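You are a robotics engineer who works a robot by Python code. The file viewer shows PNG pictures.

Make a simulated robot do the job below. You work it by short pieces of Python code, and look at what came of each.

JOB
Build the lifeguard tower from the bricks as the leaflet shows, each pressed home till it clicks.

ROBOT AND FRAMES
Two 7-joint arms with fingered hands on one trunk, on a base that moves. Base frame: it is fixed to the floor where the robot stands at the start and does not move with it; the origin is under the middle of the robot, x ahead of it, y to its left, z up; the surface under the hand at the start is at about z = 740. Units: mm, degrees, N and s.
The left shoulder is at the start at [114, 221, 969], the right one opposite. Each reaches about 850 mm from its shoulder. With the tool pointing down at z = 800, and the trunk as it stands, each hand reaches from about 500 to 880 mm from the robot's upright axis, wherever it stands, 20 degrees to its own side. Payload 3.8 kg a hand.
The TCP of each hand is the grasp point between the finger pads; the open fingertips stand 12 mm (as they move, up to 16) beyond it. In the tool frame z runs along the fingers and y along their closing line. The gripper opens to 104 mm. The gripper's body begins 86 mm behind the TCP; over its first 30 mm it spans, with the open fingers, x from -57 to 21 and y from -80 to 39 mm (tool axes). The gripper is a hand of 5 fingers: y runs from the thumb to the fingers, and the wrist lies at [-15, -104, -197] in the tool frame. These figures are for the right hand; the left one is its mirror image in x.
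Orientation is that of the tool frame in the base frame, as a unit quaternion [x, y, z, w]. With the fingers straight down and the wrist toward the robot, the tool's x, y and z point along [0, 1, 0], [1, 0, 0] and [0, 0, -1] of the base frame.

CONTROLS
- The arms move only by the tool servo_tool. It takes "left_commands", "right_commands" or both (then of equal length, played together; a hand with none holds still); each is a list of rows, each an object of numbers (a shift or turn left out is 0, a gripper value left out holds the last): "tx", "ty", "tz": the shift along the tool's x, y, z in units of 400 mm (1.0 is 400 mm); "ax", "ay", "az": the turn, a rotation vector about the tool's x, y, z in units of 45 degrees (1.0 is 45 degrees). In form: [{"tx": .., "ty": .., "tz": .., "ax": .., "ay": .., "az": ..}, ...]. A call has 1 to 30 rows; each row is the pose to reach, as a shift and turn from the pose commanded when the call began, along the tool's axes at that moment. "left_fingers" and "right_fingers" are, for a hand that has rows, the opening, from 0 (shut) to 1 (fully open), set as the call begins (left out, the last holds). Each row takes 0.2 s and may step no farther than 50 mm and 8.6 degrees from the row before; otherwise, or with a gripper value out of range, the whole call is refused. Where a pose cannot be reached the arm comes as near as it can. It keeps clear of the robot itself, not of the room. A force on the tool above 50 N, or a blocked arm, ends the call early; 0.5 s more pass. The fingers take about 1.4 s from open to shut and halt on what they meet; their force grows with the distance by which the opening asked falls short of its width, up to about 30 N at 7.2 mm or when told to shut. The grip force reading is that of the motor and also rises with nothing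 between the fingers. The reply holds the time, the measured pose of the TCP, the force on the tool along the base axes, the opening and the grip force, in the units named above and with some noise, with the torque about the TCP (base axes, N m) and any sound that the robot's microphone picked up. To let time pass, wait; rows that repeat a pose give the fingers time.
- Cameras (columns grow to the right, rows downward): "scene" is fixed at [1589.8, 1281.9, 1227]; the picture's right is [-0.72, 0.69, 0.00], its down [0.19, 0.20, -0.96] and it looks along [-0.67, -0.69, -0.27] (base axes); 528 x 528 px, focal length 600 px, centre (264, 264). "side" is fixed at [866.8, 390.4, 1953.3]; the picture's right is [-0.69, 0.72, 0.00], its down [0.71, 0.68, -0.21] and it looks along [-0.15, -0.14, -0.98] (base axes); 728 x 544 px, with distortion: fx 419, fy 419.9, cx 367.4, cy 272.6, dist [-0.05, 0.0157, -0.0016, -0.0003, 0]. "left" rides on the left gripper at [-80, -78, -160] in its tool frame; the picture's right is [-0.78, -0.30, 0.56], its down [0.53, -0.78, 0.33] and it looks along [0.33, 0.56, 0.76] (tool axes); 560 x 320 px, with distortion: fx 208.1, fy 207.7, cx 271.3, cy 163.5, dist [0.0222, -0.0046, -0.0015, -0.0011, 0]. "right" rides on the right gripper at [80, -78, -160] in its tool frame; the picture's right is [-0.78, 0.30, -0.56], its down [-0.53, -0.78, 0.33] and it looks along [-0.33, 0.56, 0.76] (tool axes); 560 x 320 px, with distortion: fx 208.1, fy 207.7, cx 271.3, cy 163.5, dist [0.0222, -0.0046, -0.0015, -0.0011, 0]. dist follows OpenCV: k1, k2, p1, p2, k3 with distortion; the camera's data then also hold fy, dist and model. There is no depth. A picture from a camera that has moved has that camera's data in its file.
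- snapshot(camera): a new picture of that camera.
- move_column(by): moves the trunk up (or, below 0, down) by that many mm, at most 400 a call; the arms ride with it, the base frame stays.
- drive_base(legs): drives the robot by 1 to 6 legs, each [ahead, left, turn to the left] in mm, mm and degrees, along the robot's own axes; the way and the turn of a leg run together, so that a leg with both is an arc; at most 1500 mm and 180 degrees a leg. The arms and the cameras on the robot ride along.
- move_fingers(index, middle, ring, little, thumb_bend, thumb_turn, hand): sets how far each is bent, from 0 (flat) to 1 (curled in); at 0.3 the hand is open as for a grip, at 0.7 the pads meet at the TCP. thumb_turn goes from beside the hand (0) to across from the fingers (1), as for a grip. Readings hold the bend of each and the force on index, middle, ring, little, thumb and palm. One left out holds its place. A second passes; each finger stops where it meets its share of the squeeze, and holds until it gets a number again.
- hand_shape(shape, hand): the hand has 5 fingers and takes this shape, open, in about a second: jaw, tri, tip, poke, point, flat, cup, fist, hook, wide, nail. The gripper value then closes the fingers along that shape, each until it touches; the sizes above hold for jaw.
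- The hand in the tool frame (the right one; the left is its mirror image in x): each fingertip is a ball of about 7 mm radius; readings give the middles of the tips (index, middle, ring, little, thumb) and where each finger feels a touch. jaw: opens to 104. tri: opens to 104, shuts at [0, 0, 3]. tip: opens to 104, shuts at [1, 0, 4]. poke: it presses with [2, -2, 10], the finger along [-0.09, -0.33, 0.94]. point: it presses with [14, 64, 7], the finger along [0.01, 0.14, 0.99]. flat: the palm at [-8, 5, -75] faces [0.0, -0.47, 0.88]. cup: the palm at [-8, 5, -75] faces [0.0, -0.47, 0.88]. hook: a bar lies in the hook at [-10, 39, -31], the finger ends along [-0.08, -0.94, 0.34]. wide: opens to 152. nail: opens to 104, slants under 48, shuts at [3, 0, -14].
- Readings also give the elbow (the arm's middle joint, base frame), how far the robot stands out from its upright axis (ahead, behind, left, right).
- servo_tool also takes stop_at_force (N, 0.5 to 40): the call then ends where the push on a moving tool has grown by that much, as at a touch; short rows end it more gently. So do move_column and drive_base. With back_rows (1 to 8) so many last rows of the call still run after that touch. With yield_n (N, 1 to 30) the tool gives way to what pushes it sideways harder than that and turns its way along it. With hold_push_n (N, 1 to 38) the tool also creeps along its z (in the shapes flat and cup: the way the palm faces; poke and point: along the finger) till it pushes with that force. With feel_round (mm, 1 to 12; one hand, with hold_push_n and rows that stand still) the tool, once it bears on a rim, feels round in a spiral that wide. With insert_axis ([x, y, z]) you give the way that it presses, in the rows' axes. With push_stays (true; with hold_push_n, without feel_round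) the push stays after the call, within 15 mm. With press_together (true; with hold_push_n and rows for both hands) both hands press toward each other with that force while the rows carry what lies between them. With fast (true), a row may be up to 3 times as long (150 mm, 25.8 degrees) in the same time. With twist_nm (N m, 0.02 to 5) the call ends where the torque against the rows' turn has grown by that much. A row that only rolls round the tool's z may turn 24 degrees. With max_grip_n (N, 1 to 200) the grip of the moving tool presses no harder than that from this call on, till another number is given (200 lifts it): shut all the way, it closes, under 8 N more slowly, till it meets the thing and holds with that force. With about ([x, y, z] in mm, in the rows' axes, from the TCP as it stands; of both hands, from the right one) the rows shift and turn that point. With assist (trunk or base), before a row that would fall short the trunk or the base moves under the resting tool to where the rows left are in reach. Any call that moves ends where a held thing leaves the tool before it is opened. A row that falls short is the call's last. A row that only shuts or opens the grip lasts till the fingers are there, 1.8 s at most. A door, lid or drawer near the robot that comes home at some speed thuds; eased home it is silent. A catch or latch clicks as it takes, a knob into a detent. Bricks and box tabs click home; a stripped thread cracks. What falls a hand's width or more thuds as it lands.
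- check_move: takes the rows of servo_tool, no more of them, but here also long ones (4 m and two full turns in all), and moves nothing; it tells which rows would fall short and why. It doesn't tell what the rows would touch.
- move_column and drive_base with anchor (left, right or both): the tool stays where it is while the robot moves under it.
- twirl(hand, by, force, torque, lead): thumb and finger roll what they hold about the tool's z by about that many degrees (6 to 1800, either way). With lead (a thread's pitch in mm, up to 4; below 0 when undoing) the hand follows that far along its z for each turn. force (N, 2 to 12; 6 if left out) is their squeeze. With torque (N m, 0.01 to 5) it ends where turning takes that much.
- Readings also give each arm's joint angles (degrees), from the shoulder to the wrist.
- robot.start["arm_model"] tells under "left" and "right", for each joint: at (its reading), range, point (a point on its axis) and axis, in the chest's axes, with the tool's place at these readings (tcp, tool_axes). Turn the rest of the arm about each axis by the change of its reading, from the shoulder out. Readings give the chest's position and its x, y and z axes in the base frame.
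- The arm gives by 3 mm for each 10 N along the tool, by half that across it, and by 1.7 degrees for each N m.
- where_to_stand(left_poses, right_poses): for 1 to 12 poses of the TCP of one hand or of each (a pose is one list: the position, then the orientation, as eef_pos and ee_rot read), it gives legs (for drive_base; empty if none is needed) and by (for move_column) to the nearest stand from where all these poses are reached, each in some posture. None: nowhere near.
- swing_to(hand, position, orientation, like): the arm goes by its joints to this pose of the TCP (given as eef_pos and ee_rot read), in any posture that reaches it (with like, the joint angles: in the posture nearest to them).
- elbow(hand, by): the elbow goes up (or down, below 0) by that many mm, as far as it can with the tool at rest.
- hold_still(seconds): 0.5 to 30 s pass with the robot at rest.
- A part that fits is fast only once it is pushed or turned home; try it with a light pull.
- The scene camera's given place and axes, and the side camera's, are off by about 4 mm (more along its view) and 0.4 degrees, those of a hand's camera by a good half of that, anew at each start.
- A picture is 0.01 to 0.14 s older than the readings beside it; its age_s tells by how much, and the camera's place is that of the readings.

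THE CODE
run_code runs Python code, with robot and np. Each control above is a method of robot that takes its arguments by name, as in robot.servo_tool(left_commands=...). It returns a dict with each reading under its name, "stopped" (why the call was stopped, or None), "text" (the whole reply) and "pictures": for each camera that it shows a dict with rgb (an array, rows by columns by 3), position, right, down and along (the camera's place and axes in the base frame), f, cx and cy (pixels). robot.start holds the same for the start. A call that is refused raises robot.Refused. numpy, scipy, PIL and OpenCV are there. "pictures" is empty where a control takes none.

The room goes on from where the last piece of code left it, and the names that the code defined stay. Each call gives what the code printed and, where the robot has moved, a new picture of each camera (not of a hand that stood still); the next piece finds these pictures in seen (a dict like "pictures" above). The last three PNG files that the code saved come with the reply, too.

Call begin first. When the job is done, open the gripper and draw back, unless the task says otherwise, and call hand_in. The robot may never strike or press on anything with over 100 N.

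Request:
begin()

```text
The code runs in /workdir/runs/start0.
t: 0.0
left_eef_pos: [404.8, 414.9, 1025.6]
left_ee_rot: [0.707, 0.707, 0.0, 0.0]
left_contact_force: [-0.9, -0.8, -0.1]
left_moment: [0.03, 0.03, 0.0]
left_finger_gap: 103.7
left_grip_force: 0.1
left_shape: jaw
left_bend: [0.3, 0.3, 0.3, 0.3, 0.3, 0.97]
left_finger forces: [0.0, 0.0, 0.0, 0.0, 0.1, 0.0]
left_fingertips: [[-5.8, 58.2, 3.2], [10.6, 58.3, 3.9], [28.1, 59.8, -0.4], [42.9, 56.6, -17.8], [0.5, -59.1, 1.7]]
left_joint angles: [40.9, 79.5, 39.3, 116.5, 90.3, -113.5, 21.4]
left_elbow: [145.7, 512.4, 945.5]
right_eef_pos: [472.7, -31.9, 1003.4]
right_ee_rot: [0.707, 0.707, 0.0, 0.0]
right_contact_force: [0.6, 0.7, 0.6]
right_moment: [-0.02, -0.02, -0.04]
right_finger_gap: 103.7
right_grip_force: 0.0
right_shape: jaw
right_bend: [0.3, 0.3, 0.3, 0.3, 0.3, 0.97]
right_finger forces: [0.0, 0.1, 0.0, 0.0, 0.0, 0.0]
right_fingertips: [[5.4, 58.4, 3.0], [-10.3, 58.4, 4.9], [-27.9, 59.0, 0.3], [-43.3, 57.1, -19.1], [-0.1, -58.9, 2.3]]
right_joint angles: [123.8, 27.8, -59.5, 114.8, -103.7, 114.9, -102.0]
right_elbow: [373.7, -333.3, 1043.0]
trunk travel left (down, up): [-75.0, 381.0]
robot x, y, heading: [0.9, 1.6, -0.1]
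stands out: [549.0, 333.0, 578.0, 401.0]
chest position: [77.3, 0.7, 984.1]
chest axes: [[0.9295, 0.0, -0.3689], [0.0, 1.0, -0.0001], [0.3689, 0.0001, 0.9295]]
at 0 s; pictures: scene, right, left, side
```

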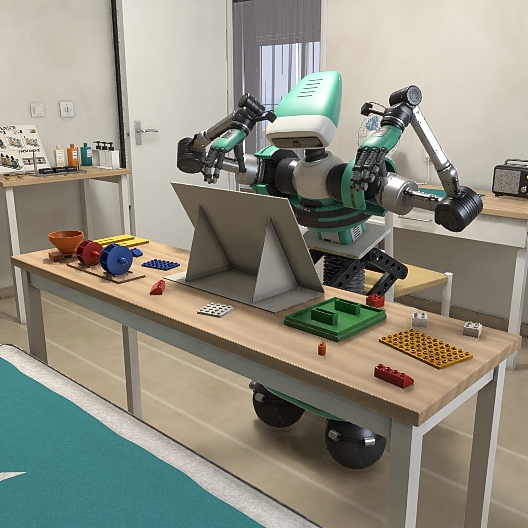

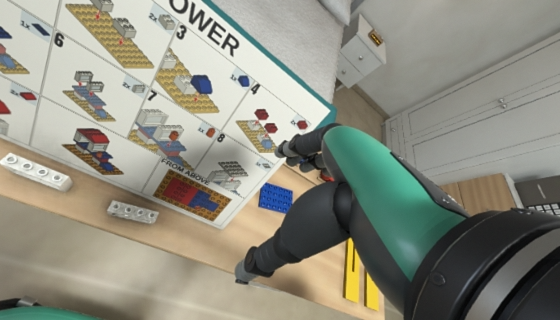

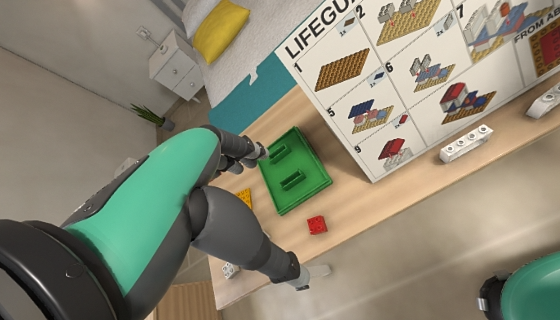

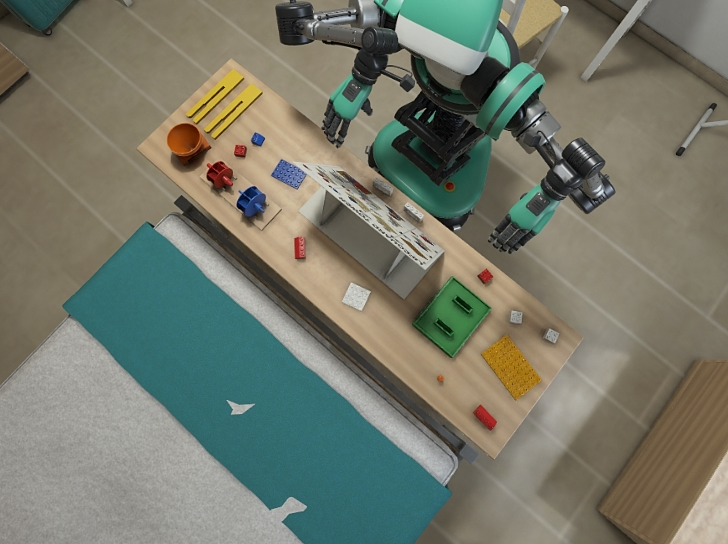

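```python
import numpy as np, cv2
from PIL import Image
P=robot.start['pictures']
for k,v in P.items():
    print(k,{a:(b if a!='rgb' else b.shape) for a,b in v.items()})
print({k:v for k,v in robot.start.items() if k not in('pictures','text')})
def save(img,name,s=1,box=None):
    if box is not None:
        img=img[box[1]:box[3],box[0]:box[2]]
    if s!=1: img=cv2.resize(img,None,fx=s,fy=s,interpolation=cv2.INTER_CUBIC)
    Image.fromarray(np.ascontiguousarray(img)).save(name)
save(P['side']['rgb'],'a.png',3,(120,40,600,480))
save(P['right']['rgb'],'b.png',4,(0,0,340,260))
save(P['left']['rgb'],'c.png',4,(240,0,560,260))
```

```text
scene {'position': array([1589.8, 1281.9, 1227. ]), 'right': array([-0.7204,  0.6936,  0.    ]), 'down': array([ 0.1886,  0.1959, -0.9623]), 'along': array([-0.6674, -0.6933, -0.2719]), 'f': 599.5, 'cx': 264.0, 'cy': 264.0, 'age_s': 0.05, 'rgb': (528, 528, 3)}
right {'position': array([ 395.4,   49.2, 1162.5]), 'right': array([ 0.2954, -0.7764,  0.5567]), 'down': array([-0.7777, -0.5339, -0.332 ]), 'along': array([ 0.555 , -0.3349, -0.7615]), 'f': 208.1, 'cx': 271.3, 'cy': 163.5, 'fy': 207.7, 'dist': array([ 0.0222, -0.0046, -0.0015, -0.0011,  0.    ]), 'model': 'radial', 'age_s': 0.04, 'rgb': (320, 560, 3)}
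left {'position': array([ 327.5,  333.3, 1185.4]), 'right': array([-0.298 , -0.7759, -0.5561]), 'down': array([-0.7765,  0.5358, -0.3315]), 'along': array([ 0.5552,  0.333 , -0.7621]), 'f': 208.1, 'cx': 271.3, 'cy': 163.5, 'fy': 207.7, 'dist': array([ 0.0222, -0.0046, -0.0015, -0.0011,  0.    ]), 'model': 'radial', 'age_s': 0.033, 'rgb': (320, 560, 3)}
side {'position': array([ 866.8,  390.4, 1953.3]), 'right': array([-0.6928,  0.7211,  0.    ]), 'down': array([ 0.7054,  0.6777, -0.2075]), 'along': array([-0.1496, -0.1437, -0.9782]), 'f': 419.0, 'cx': 367.4, 'cy': 272.6, 'fy': 419.9, 'dist': array([-0.05  ,  0.0157, -0.0016, -0.0003,  0.    ]), 'model': 'radial', 'age_s': 0.018, 'rgb': (544, 728, 3)}
{'stopped': None, 't': 0.0, 'left_eef_pos': [404.8, 414.9, 1025.6], 'left_ee_rot': [0.707, 0.707, 0.0, 0.0], 'left_contact_force': [-0.9, -0.8, -0.1], 'left_moment': [0.03, 0.03, 0.0], 'left_finger_gap': 103.7, 'left_grip_force': 0.1, 'left_shape': 'jaw', 'left_bend': [0.3, 0.3, 0.3, 0.3, 0.3, 0.97], 'left_finger forces': [0.0, 0.0, 0.0, 0.0, 0.1, 0.0], 'left_fingertips': [[-5.8, 58.2, 3.2], [10.6, 58.3, 3.9], [28.1, 59.8, -0.4], [42.9, 56.6, -17.8], [0.5, -59.1, 1.7]], 'left_joint angles': [40.9, 79.5, 39.3, 116.5, 90.3, -113.5, 21.4], 'left_elbow': [145.7, 512.4, 945.5], 'right_eef_pos': [472.7, -31.9, 1003.4], 'right_ee_rot': [0.707, 0.707, 0.0, 0.0], 'right_contact_force': [0.6, 0.7, 0.6], 'right_moment': [-0.02, -0.02, -0.04], 'right_finger_gap': 103.7, 'right_grip_force': 0.0, 'right_shape': 'jaw', 'right_bend': [0.3, 0.3, 0.3, 0.3, 0.3, 0.97], 'right_finger forces': [0.0, 0.1, 0.0, 0.0, 0.0, 0.0], 'right_fingertips': [[5.4, 58.4, 3.0], [-10.3, 58.4, 4.9], [-27.9, 59.0, 0.3], [-43.3, 57.1, -19.1], [-0.1, -58.9, 2.3]], 'right_joint angles': [123.8, 27.8, -59.5, 114.8, -103.7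, 114.9, -102.0], 'right_elbow': [373.7, -333.3, 1043.0], 'trunk travel left (down, up)': [-75.0, 381.0], 'robot x, y, heading': [0.9, 1.6, -0.1], 'stands out': [549.0, 333.0, 578.0, 401.0], 'chest position': [77.3, 0.7, 984.1], 'chest axes': [[0.9295, 0.0, -0.3689], [0.0, 1.0, -0.0001], [0.3689, 0.0001, 0.9295]], 'arm_model': {'left': {'at': [40.91, 79.48, 39.34, 116.5, 90.28, -113.48, 21.43], 'range': [[-66.0, 170.0], [-23.0, 147.0], [-147.0, 147.0], [2.0, 144.0], [-164.0, 164.0], [-115.0, 115.0], [-172.0, 172.0]], 'point': [[39.6, 152.0, 0.2], [39.6, 221.0, 0.2], [50.1, 307.1, -11.9], [79.7, 511.5, -11.2], [96.1, 503.9, 96.4], [119.4, 429.1, 305.2], [166.3, 429.1, 276.6]], 'axis': [[0.0, -1.0, -0.0001], [0.7555, 0.0, 0.6551], [-0.1196, -0.9832, 0.1378], [0.9771, -0.1411, -0.1592], [-0.1041, 0.3352, -0.9364], [-0.1902, -0.9308, -0.3121], [-0.8539, 0.0, 0.5204]], 'slides': [False, False, False, False, False, False, False], 'tcp': [289.2, 414.1, 160.4], 'tool_axes': [[0.0001, 1.0, 0.0001], [0.9295, -0.0001, 0.3688], [0.3688, 0.0, -0.9295]]}, 'right': {'at': [123.77, 27.77, -59.45, 114.78, -103.72, 114.92, -101.98], 'range': [[-66.0, 170.0], [-23.0, 147.0], [-147.0, 147.0], [2.0, 144.0], [-164.0, 164.0], [-115.0, 115.0], [-172.0, 172.0]], 'point': [[39.6, -152.2, 0.1], [39.6, -221.2, 0.1], [104.0, -262.0, 43.2], [255.9, -334.7, 162.9], [248.8, -244.7, 224.0], [190.3, -46.9, 308.8], [237.3, -46.9, 280.1]], 'axis': [[0.0, -1.0, -0.0001], [0.5561, 0.0001, -0.8311], [0.7354, -0.466, 0.492], [-0.6757, -0.4498, 0.584], [-0.262, 0.8871, 0.38], [-0.509, 0.2075, -0.8354], [0.854, 0.0002, -0.5203]], 'slides': [False, False, False, False, False, False, False], 'tcp': [360.2, -31.8, 164.0], 'tool_axes': [[-0.0002, 1.0, 0.0001], [0.9295, 0.0001, 0.3689], [0.3689, 0.0002, -0.9295]]}}}
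at 0 s; pictures: a.png, b.png, c.png
```

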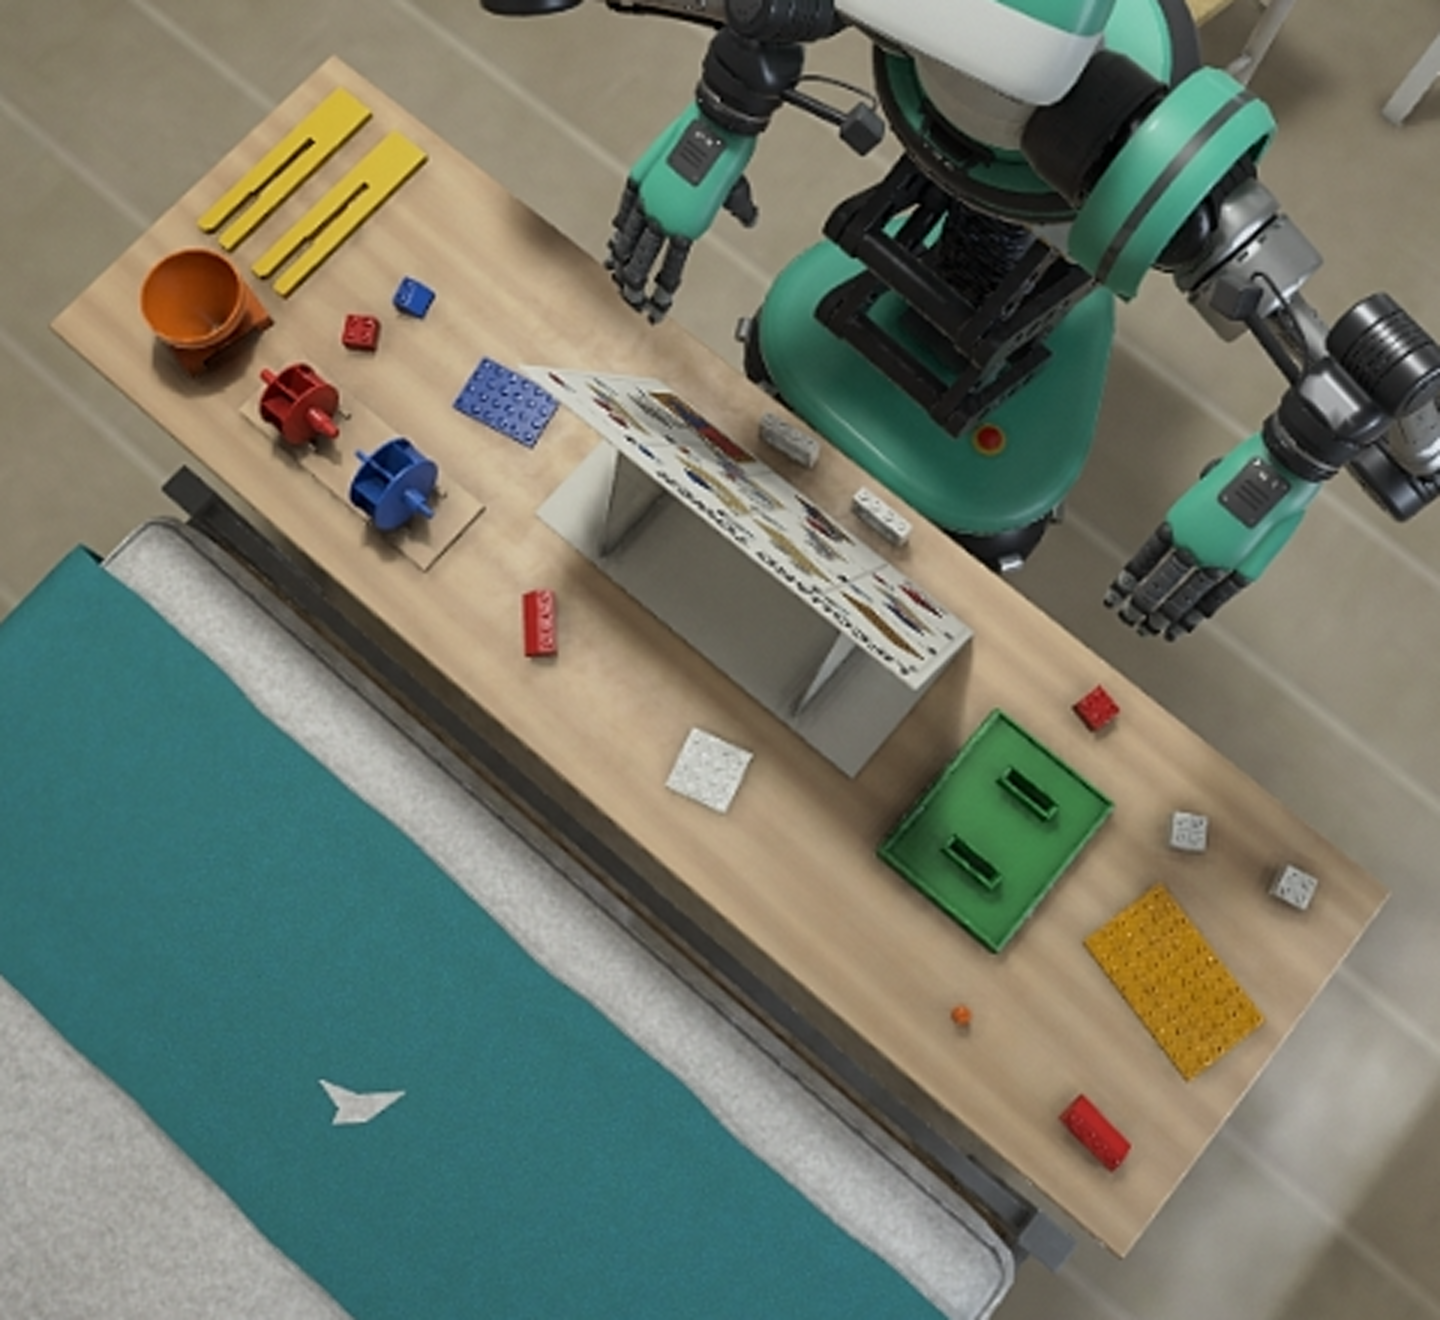

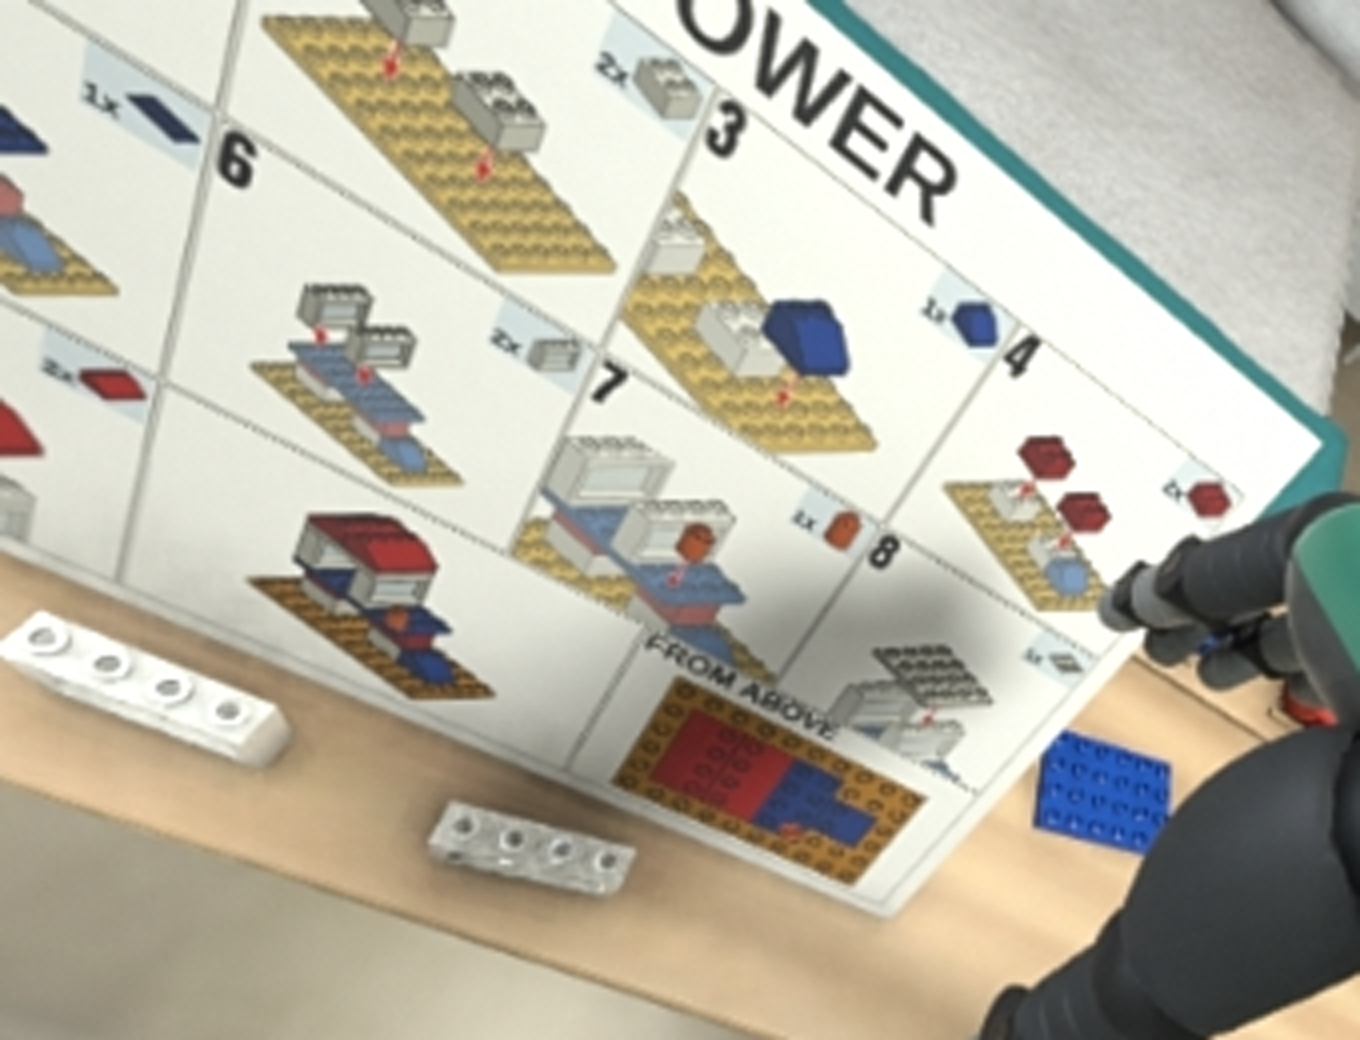

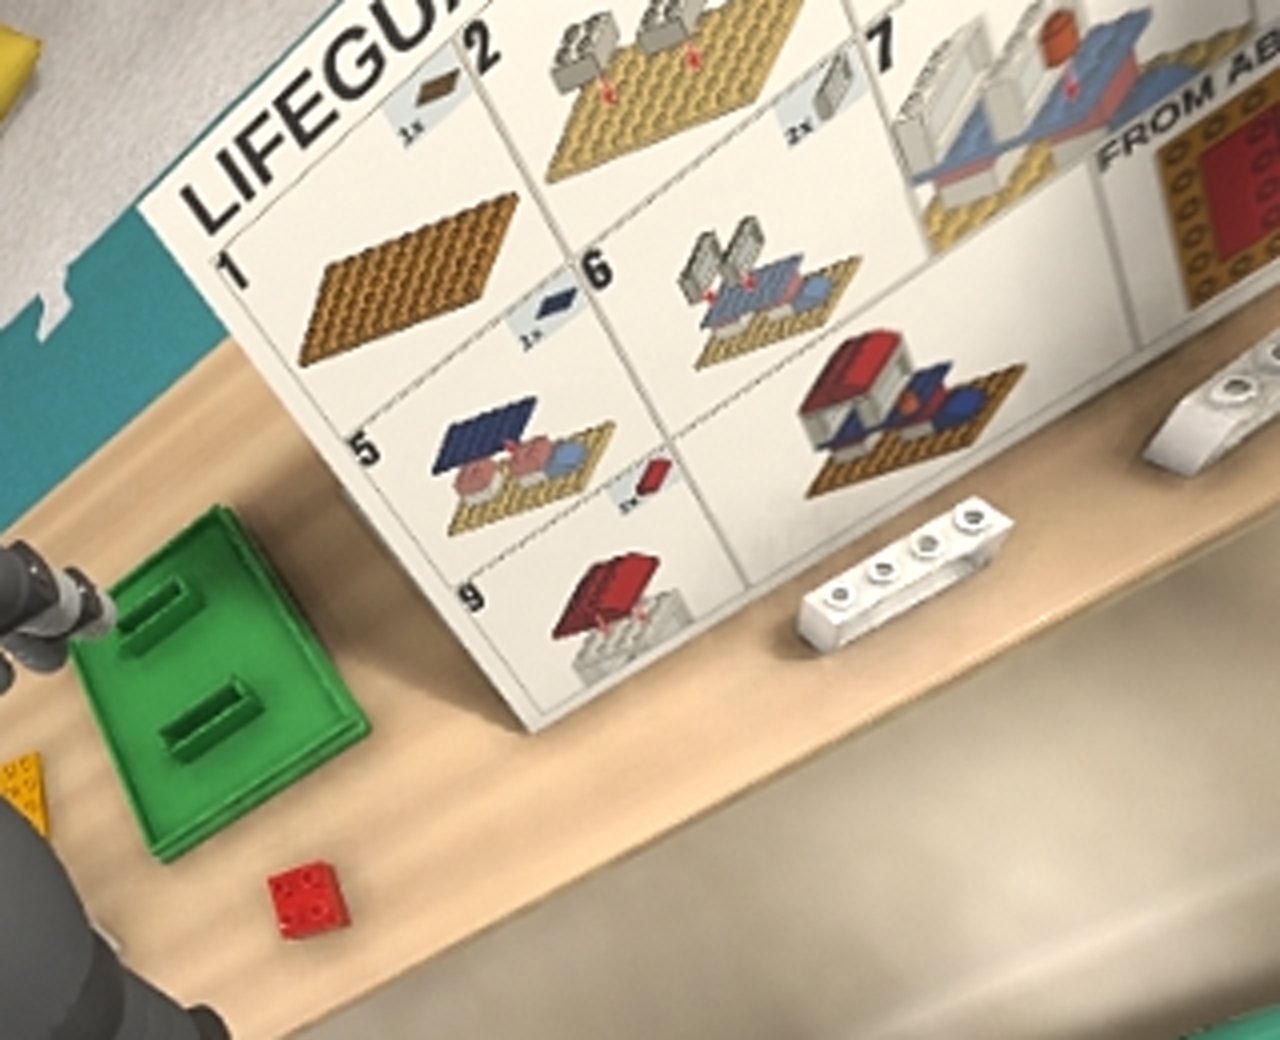

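```python
from scipy.spatial.transform import Rotation as Rot, Slerp
np.set_printoptions(precision=2,suppress=True,linewidth=160)
def camR(c):
    R=np.array([c['right'],c['down'],c['along']],float)
    u,s,vt=np.linalg.svd(R); return u@vt
def camK(c): return np.array([[c['f'],0,c['cx']],[0,c.get('fy',c['f']),c['cy']],[0,0,1.]])
def camD(c): return np.array(c.get('dist',np.zeros(5)),float)
def proj(c,p):
    p=np.asarray(p,float); sh=p.shape[:-1]
    q=(p.reshape(-1,3)-c['position'])@camR(c).T
    x=q[:,0]/q[:,2]; y=q[:,1]/q[:,2]; k1,k2,p1,p2,k3=camD(c)
    r2=x*x+y*y; rad=1+k1*r2+k2*r2**2+k3*r2**3
    xd=x*rad+2*p1*x*y+p2*(r2+2*x*x); yd=y*rad+p1*(r2+2*y*y)+2*p2*x*y
    uv=np.stack([c['f']*xd+c['cx'],c.get('fy',c['f'])*yd+c['cy']],-1)
    uv[(q[:,2]<=0)|(r2>5)]=-1e4
    return uv.reshape(sh+(2,))
def ray(c,uv):
    n=cv2.undistortPoints(np.array(uv,float).reshape(-1,1,2),camK(c),camD(c)).reshape(-1,2)
    d=np.c_[n,np.ones(len(n))]@camR(c); d/=np.linalg.norm(d,axis=1)[:,None]
    return d[0] if np.ndim(uv)==1 else d
def onz(c,uv,z):
    d=ray(c,uv); t=(z-c['position'][2])/d[...,2]
    return c['position']+d*np.asarray(t)[...,None]
def tri(*obs):
    A=np.zeros((3,3));b=np.zeros(3)
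    for c,uv in obs:
        d=ray(c,uv); M=np.eye(3)-np.outer(d,d); A+=M; b+=M@c['position']
    p=np.linalg.solve(A,b)
    return p,[np.round(proj(c,p)-uv,1).tolist() for c,uv in obs]
S=P['side']
def sp(x,y): return (120+(x+.5)/3-.5,40+(y+.5)/3-.5)
for n,(x,y,z) in dict(t1=(335,57,740),t2=(50,325,740),t3=(1125,1257,740),t4=(1390,893,740),
  base1=(1160,885,745),base2=(1085,942,745),base3=(1190,1080,745),base4=(1265,1020,745),
  w1=(1188,830,759),w2=(1295,887,759),r1=(1097,706,759),orange=(961,1015,759),slopeL=(1096,1133,750),wplate=(709,770,746),
  slopeR=(540,622,750),bplate=(507,402,746),bslope=(414,296,755),r2=(360,330,759),win1=(882,512,778),win2=(790,438,778),
  st1=(852,778,742),st2=(537,513,742),g1=(998,710,750),g2=(1113,803,750),g3=(998,952,750),g4=(878,853,750)).items():
    print(n,onz(S,sp(x,y),z))
L=P['left'];Rr=P['right'];Sc=P['scene']
def lp(x,y): return (240+(x+.5)/4-.5,(y+.5)/4-.5)
def rp(x,y): return ((x+.5)/4-.5,(y+.5)/4-.5)
print('top left',tri((L,lp(138,203)),(S,sp(916,688)),(Sc,(288,198))))
print('bot left',tri((L,lp(533,733)),(S,sp(973,632)),(Sc,(324,293))))
print('top right',tri((Rr,rp(1322,442)),(S,sp(522,367)),(Sc,(170,182))))
print('bot right',onz(Rr,rp(890,916),742))
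save(Sc['rgb'],'a.png',3,(0,160,528,440))
```

```text
t1 [ 468.86 -628.29  740.  ]
t2 [ 901.74 -605.83  740.  ]
t3 [815.16 825.13 740.  ]
t4 [385.85 797.43 740.  ]
base1 [536.52 627.65 745.  ]
base2 [627.13 610.32 745.  ]
base3 [655.04 765.45 745.  ]
base4 [564.15 782.25 745.  ]
w1 [481.76 610.8  759.  ]
w2 [452.36 720.44 759.  ]
r1 [450.63 468.51 759.  ]
orange [759.97 567.79 759.  ]
slopeL [752.03 730.88 750.  ]
wplate [755.97 237.91 746.  ]
slopeR [766.45  14.33 750.  ]
bplate [ 625.54 -181.1   746.  ]
bslope [ 611.89 -335.21  755.  ]
r2 [ 678.31 -345.21  759.  ]
win1 [456.28 186.23 778.  ]
win2 [462.54  67.03 778.  ]
st1 [664.89 343.23 742.  ]
st2 [687.89 -72.76 742.  ]
g1 [518.07 401.27 750.  ]
g2 [509.34 542.64 750.  ]
g3 [692.02 555.68 750.  ]
g4 [701.93 410.63 750.  ]
top left (array([ 620.29,  344.65, 1003.73]), [[0.5, 2.5], [1.7, 0.2], [-2.6, -0.9]])
bot left (array([469.54, 334.5 , 736.97]), [[0.6, -0.1], [1.5, 0.3], [-1.5, 0.1]])
top right (array([ 645.38,  -73.49, 1002.11]), [[-3.7, 1.1], [0.4, -0.4], [-1.4, -1.5]])
bot right [497.57 -85.46 742.  ]
at 0 s; pictures: a.png
```

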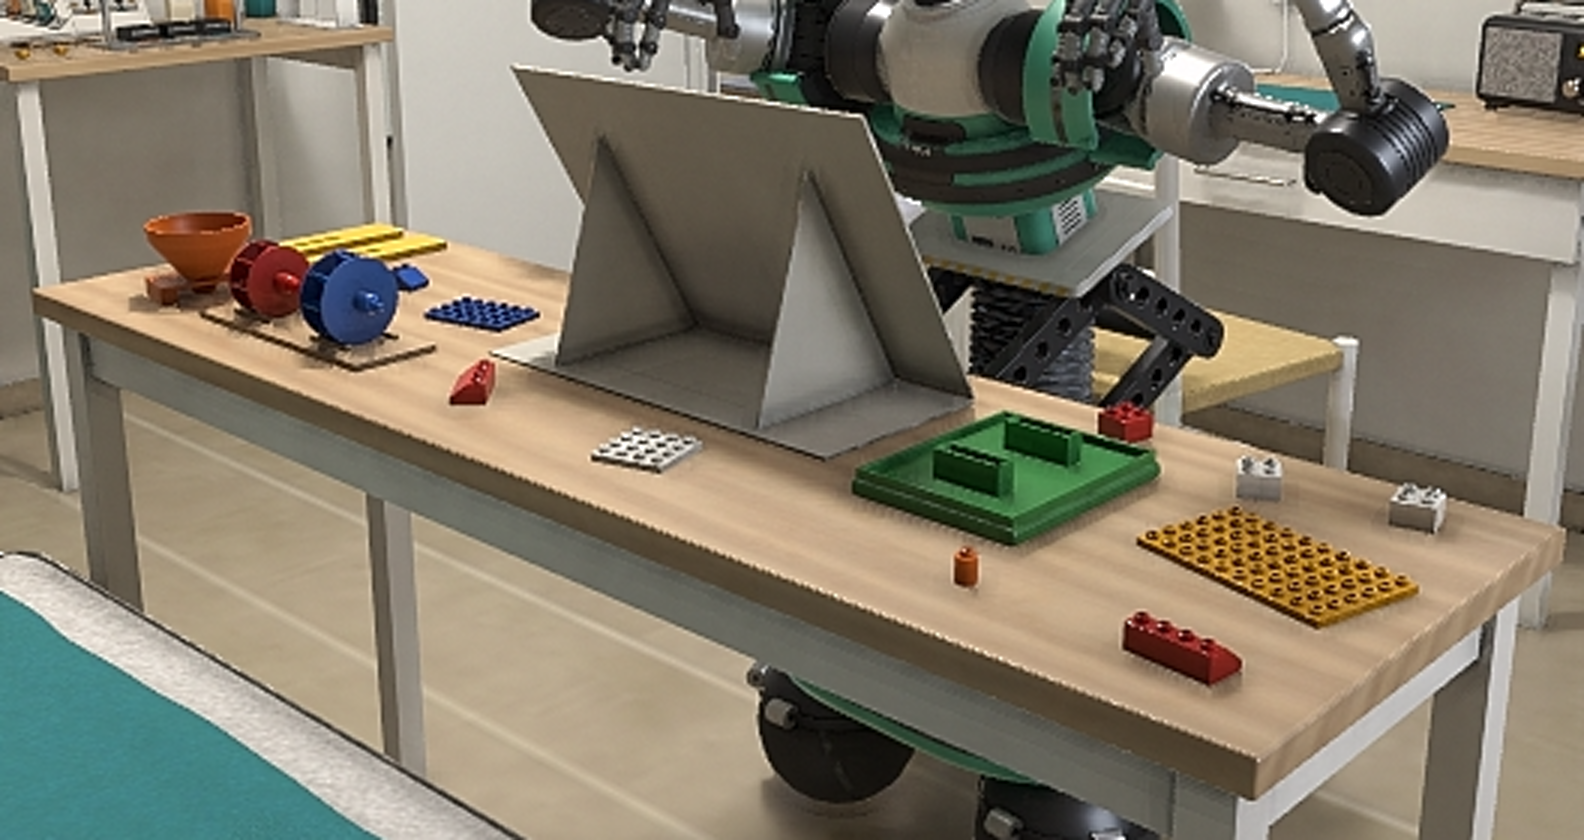

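```python
TL=np.array([620.3,344.6,1003.7]);BL=np.array([469.5,334.5,739.]);TR=np.array([645.4,-73.5,1002.1]);BR=np.array([496,-85,739.])
lu=(TR-TL+BR-BL)/2; lv=(BL-TL+BR-TR)/2
print(np.linalg.norm(lu),np.linalg.norm(lv))
lu/=np.linalg.norm(lu); lv-=lu*(lv@lu); lv/=np.linalg.norm(lv); ln=np.cross(lv,lu); print(lu,lv,ln)
def rect(c,o,u,v,box,s):
    xs=np.arange(box[0],box[2],1/s); ys=np.arange(box[1],box[3],1/s)
    X,Y=np.meshgrid(xs,ys); p=o+X[...,None]*u+Y[...,None]*v
    uv=proj(c,p).astype(np.float32)
    return cv2.remap(c['rgb'],uv[...,0],uv[...,1],cv2.INTER_CUBIC)
save(rect(L,TL,lu,lv,(-10,-10,430,315),3.4),'a.png')
save(rect(Rr,TL,lu,lv,(-10,-10,430,315),3.4),'b.png')
```

```text
419.59470921354574 303.7924620526323
[ 0.06 -1.   -0.  ] [-0.49 -0.03 -0.87] [-0.87 -0.05  0.5 ]
at 0 s; pictures: a.png, b.png
```

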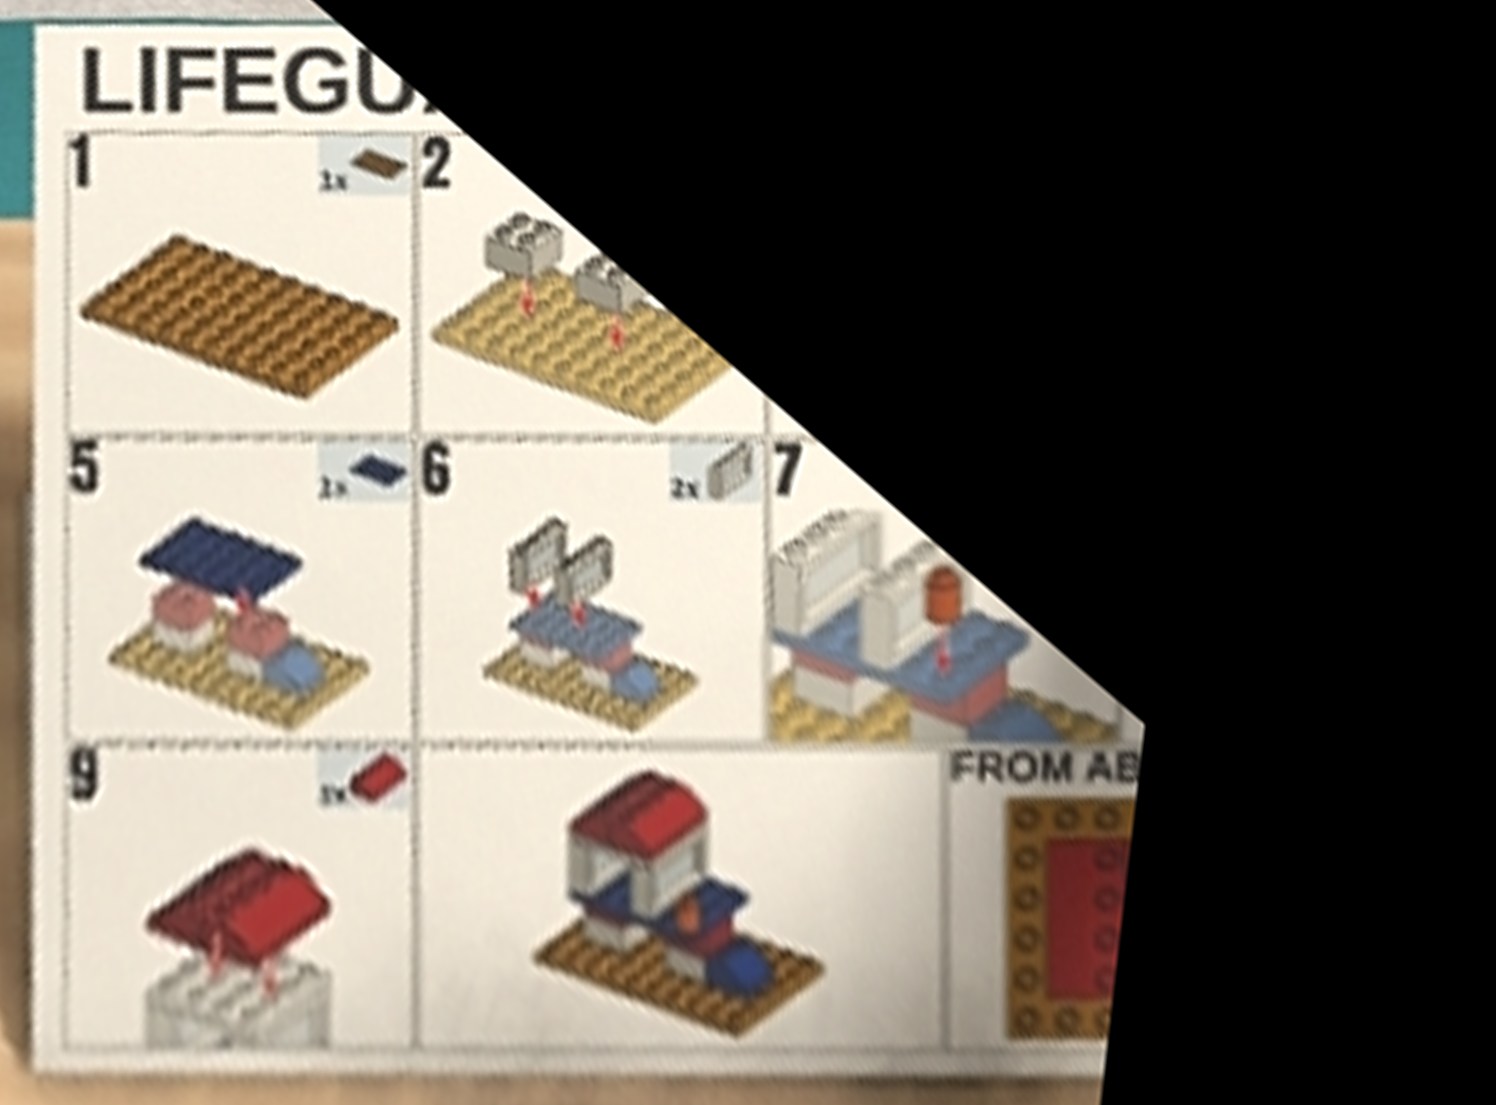

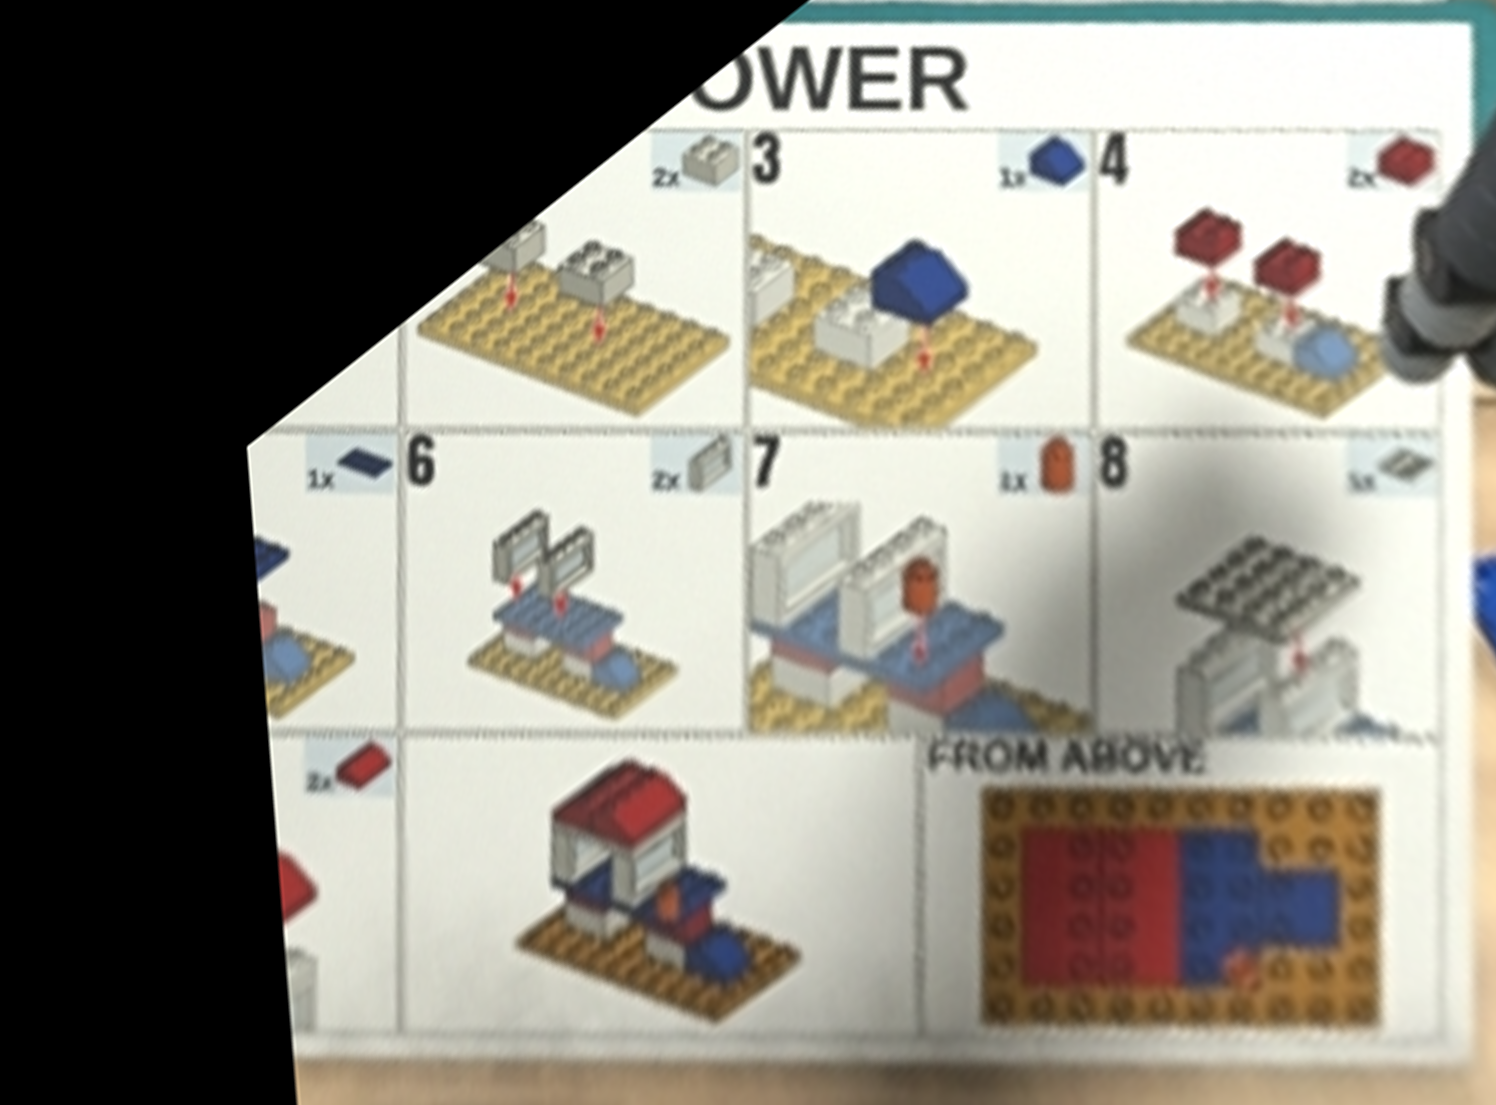

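```python
import pickle
ST={'r':robot.start}
def upd(r):
    if 'left_eef_pos' in r: ST['r']=r
    return r
def pose(h,r=None):
    r=r or ST['r']; return np.array(r[h+'_eef_pos'],float),Rot.from_quat(r[h+'_ee_rot']).as_matrix()
def Rdown(yaw=0.):
    # yaw: direction of tool y (thumb->fingers) from base x
    return Rot.from_euler('z',yaw,degrees=True).as_matrix()@np.array([[0,1,0],[1,0,0],[0,0,-1.]])
def row(p0,R0,p,R):
    t=R0.T@(p-p0)/400; a=np.degrees(Rot.from_matrix(R0.T@R).as_rotvec())/45
    return dict(tx=float(t[0]),ty=float(t[1]),tz=float(t[2]),ax=float(a[0]),ay=float(a[1]),az=float(a[2]))
def interp(p0,R0,p,R,step=30,astep=6):
    rv=Rot.from_matrix(R0.T@R).as_rotvec()
    n=max(1,int(np.ceil(max(np.linalg.norm(p-p0)/step,np.degrees(np.linalg.norm(rv))/astep))))
    return [(p0+(p-p0)*i/n,R0@Rot.from_rotvec(rv*i/n).as_matrix()) for i in range(1,n+1)]
def brief(h,r=None):
    r=r or ST['r']; p,R=pose(h,r)
    return f"{h} p={p} yaw={np.degrees(np.arctan2(R[1,1],R[0,1])):.1f} z={np.round(R[:,2],3).tolist()} F={r[h+'_contact_force']} gap={r[h+'_finger_gap']} grip={r[h+'_grip_force']} stop={r['stopped']}"
def check(h,*poses):
    p0,R0=pose(h)
    return robot.check_move(**{h+'_commands':[row(p0,R0,np.array(p,float),R) for p,R in poses]})['text']
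print(check('left',([400,260,960],Rdown(0))))
print(check('left',([420,200,900],Rdown(0))))
print(check('right',([450,-30,900],Rdown(0))))
r=robot.snapshot(camera='left'); print(r.keys()); print(r['text'])
```

```text
every row is in reach
left fingertips at the last pose, as now bent (base frame): [[458.0, 253.0, 958.0], [459.0, 270.0, 957.0], [460.0, 287.0, 961.0], [457.0, 302.0, 980.0], [341.0, 259.0, 959.0]]
left hand would fall short: row 1 (row 1: joint 4 at its end (1 is at the shoulder); short by 37.0 mm and 0.0 degrees; the last pose is in reach with the trunk moved by -50.0 mm; with assist the robot looks for a place from which the rows are in reach)
left fingertips at the last pose, as now bent (base frame): [[478.0, 193.0, 898.0], [479.0, 210.0, 897.0], [480.0, 227.0, 901.0], [477.0, 242.0, 920.0], [361.0, 199.0, 899.0]]
every row is in reach
right fingertips at the last pose, as now bent (base frame): [[508.0, -24.0, 897.0], [509.0, -41.0, 896.0], [509.0, -58.0, 900.0], [507.0, -73.0, 919.0], [391.0, -30.0, 898.0]]
dict_keys(['stopped', 'text', 'taken', 'pictures'])
taken
at 0 s; pictures: scene, side
```

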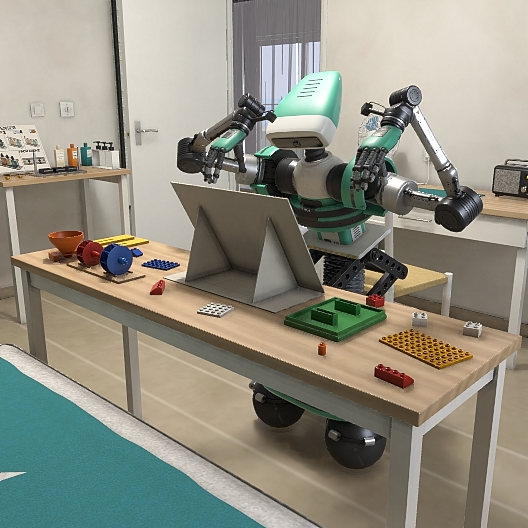

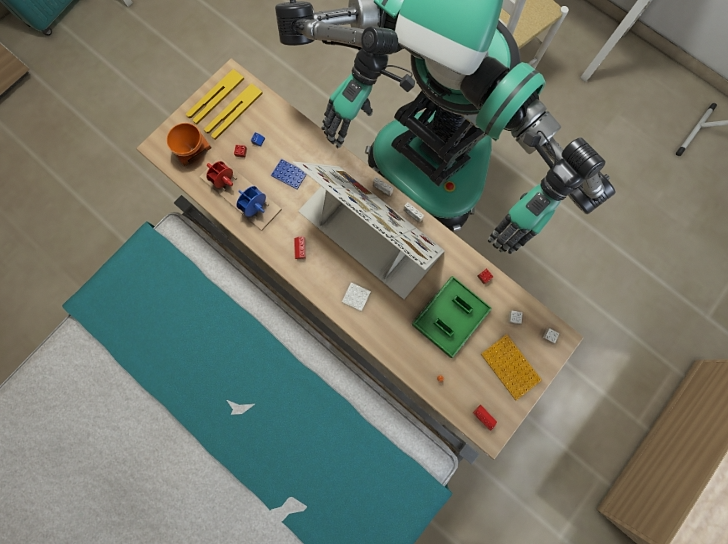

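```python
def servo(h,poses,fingers=None,ref=None,**kw):
    p0,R0=ref if ref is not None else pose(h)
    a={h+'_commands':[row(p0,R0,np.array(p,float),R) for p,R in poses]}
    if fingers is not None: a[h+'_fingers']=float(fingers)
    return upd(robot.servo_tool(**a,**kw))
def move(h,p,R=None,step=30,astep=6,fingers=None,hold=0,verbose=True,**kw):
    p=np.array(p,float)
    while True:
        p0,R0=pose(h)
        if R is None: R=R0
        ps=interp(p0,R0,p,R,step,astep)+[(p,R)]*hold
        r=servo(h,ps[:30],fingers,**kw)
        if r['stopped'] or len(ps)<=30: break
    if verbose: print(brief(h))
    return r
def snap(c): return robot.snapshot(camera=c)['pictures'][c]
def Rtilt(yaw,pitch=0,roll=0):
    # pitch>0: fingers point forward (towards tool y); roll about tool y
    return Rdown(yaw)@Rot.from_euler('x',-pitch,degrees=True).as_matrix()@Rot.from_euler('y',roll,degrees=True).as_matrix()
def dleaf(p): return (np.array(p)-TL)@ln
for p,R in [([470,100,880],Rdown(0)),([500,100,920],Rtilt(0,15)),([470,-60,860],Rdown(0))]:
    print(p,dleaf(p),dleaf(p+R@np.array([0,74,11])),dleaf(p+R@np.array([80,-78,-160])),check('right',(p,R)))
for p,R in [([450,330,880],Rdown(0)),([500,300,920],Rtilt(0,15))]:
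    print(p,dleaf(p),dleaf(p+R@np.array([0,74,11])),check('left',(p,R)))
```

```text
[470, 100, 880] 82.32993740578293 12.723701273968718 224.8625539475036 every row is in reach
right fingertips at the last pose, as now bent (base frame): [[528.0, 106.0, 877.0], [529.0, 89.0, 876.0], [529.0, 72.0, 880.0], [527.0, 57.0, 899.0], [411.0, 100.0, 878.0]]
[500, 100, 920] 76.13413102764409 15.918556972637887 239.56489117023446 every row is in reach
right fingertips at the last pose, as now bent (base frame): [[557.0, 106.0, 932.0], [558.0, 89.0, 931.0], [557.0, 72.0, 935.0], [550.0, 57.0, 953.0], [443.0, 100.0, 903.0]]
[470, -60, 860] 81.12006626734237 11.513830135528153 223.65268280906304 every row is in reach
right fingertips at the last pose, as now bent (base frame): [[528.0, -54.0, 857.0], [529.0, -71.0, 856.0], [529.0, -88.0, 860.0], [527.0, -103.0, 879.0], [411.0, -60.0, 858.0]]
[450, 330, 880] 87.1676881747206 17.561452042906385 every row is in reach
left fingertips at the last pose, as now bent (base frame): [[508.0, 323.0, 878.0], [509.0, 340.0, 877.0], [510.0, 357.0, 881.0], [507.0, 372.0, 900.0], [391.0, 329.0, 879.0]]
[500, 300, 920] 65.26275101473618 5.047176959729987 every row is in reach
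left fingertips at the last pose, as now bent (base frame): [[557.0, 293.0, 933.0], [558.0, 310.0, 932.0], [558.0, 327.0, 936.0], [550.0, 342.0, 954.0], [444.0, 299.0, 903.0]]
at 0 s; pictures: scene, side
```

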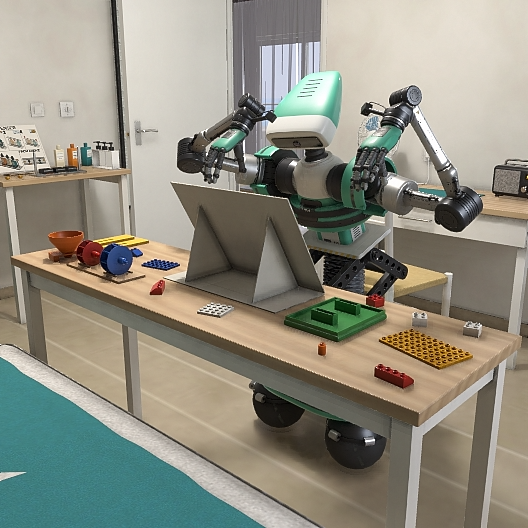

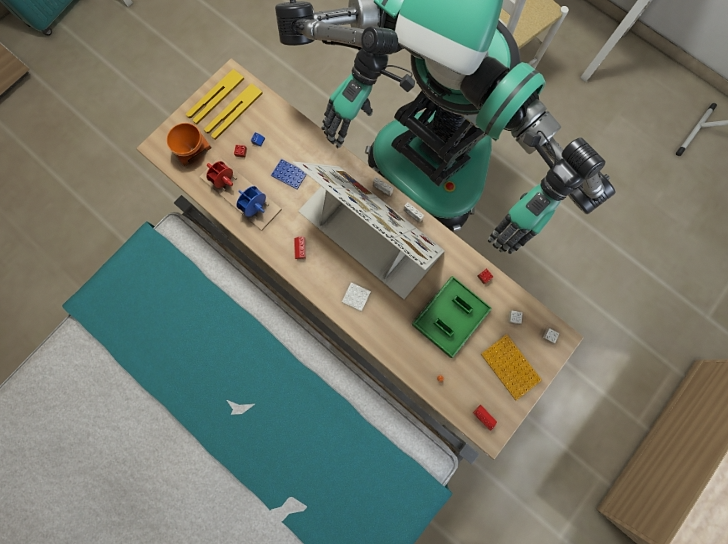

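```python
move('right',[470,-40,1000],Rdown(0),fingers=0.15,hold=6)
move('right',[480,-60,890],Rdown(0),hold=1)
v1=snap('right')
move('right',[475,90,890],Rdown(0),hold=1)
v2=snap('right')
print(ST['r']['text'])
save(rect(v1,TL,lu,lv,(150,0,430,310),4.5),'a.png')
save(rect(v2,TL,lu,lv,(0,0,280,310),4.5),'b.png')
```

```text
right p=[470.6 -39.9 998.3] yaw=0.0 z=[0.0, 0.0, -1.0] F=[-0.4, 0.1, 0.1] gap=17.4 grip=11.7 stop=None
right p=[480.  -59.9 891.8] yaw=0.0 z=[0.0, 0.0, -1.0] F=[0.1, -0.8, 0.6] gap=15.0 grip=0.0 stop=None
right p=[474.2  90.8 890.1] yaw=0.0 z=[0.0, 0.0, -1.0] F=[-0.3, 0.3, 0.2] gap=15.0 grip=0.0 stop=None
t: 5.3
left_eef_pos: [405.5, 415.3, 1024.5]
left_ee_rot: [0.707, 0.707, 0.0, 0.0]
left_contact_force: [0.0, 0.5, -0.3]
left_moment: [0.01, -0.04, 0.01]
left_finger_gap: 103.7
left_grip_force: 0.1
left_shape: jaw
left_bend: [0.3, 0.3, 0.3, 0.3, 0.3, 0.97]
left_finger forces: [0.1, 0.1, 0.0, 0.0, 0.0, 0.0]
left_fingertips: [[-5.8, 58.2, 3.2], [10.6, 58.3, 3.9], [28.1, 59.8, -0.4], [42.9, 56.6, -17.8], [0.5, -59.1, 1.7]]
left_joint angles: [39.9, 77.6, 39.0, 117.5, 88.7, -113.6, 21.2]
left_elbow: [148.0, 509.6, 944.1]
right_eef_pos: [474.2, 90.8, 890.1]
right_ee_rot: [0.707, 0.707, 0.0, 0.0]
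right_contact_force: [-0.3, 0.3, 0.2]
right_moment: [-0.01, 0.03, -0.01]
right_finger_gap: 15.0
right_grip_force: 0.0
right_shape: jaw
right_bend: [0.64, 0.64, 0.64, 0.64, 0.65, 1.0]
right_finger forces: [0.0, 0.0, 0.0, 0.1, 0.0, 0.0]
right_fingertips: [[6.3, 15.7, 3.8], [-11.2, 14.8, 3.8], [-26.6, 15.5, -0.6], [-42.9, 17.7, -12.1], [0.0, -15.8, 3.5]]
right_joint angles: [125.1, 11.7, -83.0, 109.1, -110.6, 99.0, -85.6]
right_elbow: [395.5, -252.7, 1052.7]
right joints allow a turn about the tool's z of: [90.0, -70.0]
trunk travel left (down, up): [-81.0, 375.0]
robot x, y, heading: [0.9, 1.6, -0.1]
stands out: [529.0, 333.0, 578.0, 309.0]
chest position: [73.7, 1.7, 992.7]
chest axes: [[0.9343, -0.0001, -0.3564], [0.0, 1.0, -0.0003], [0.3564, 0.0003, 0.9343]]
at 5 s; pictures: scene, right, side, a.png, b.png
```

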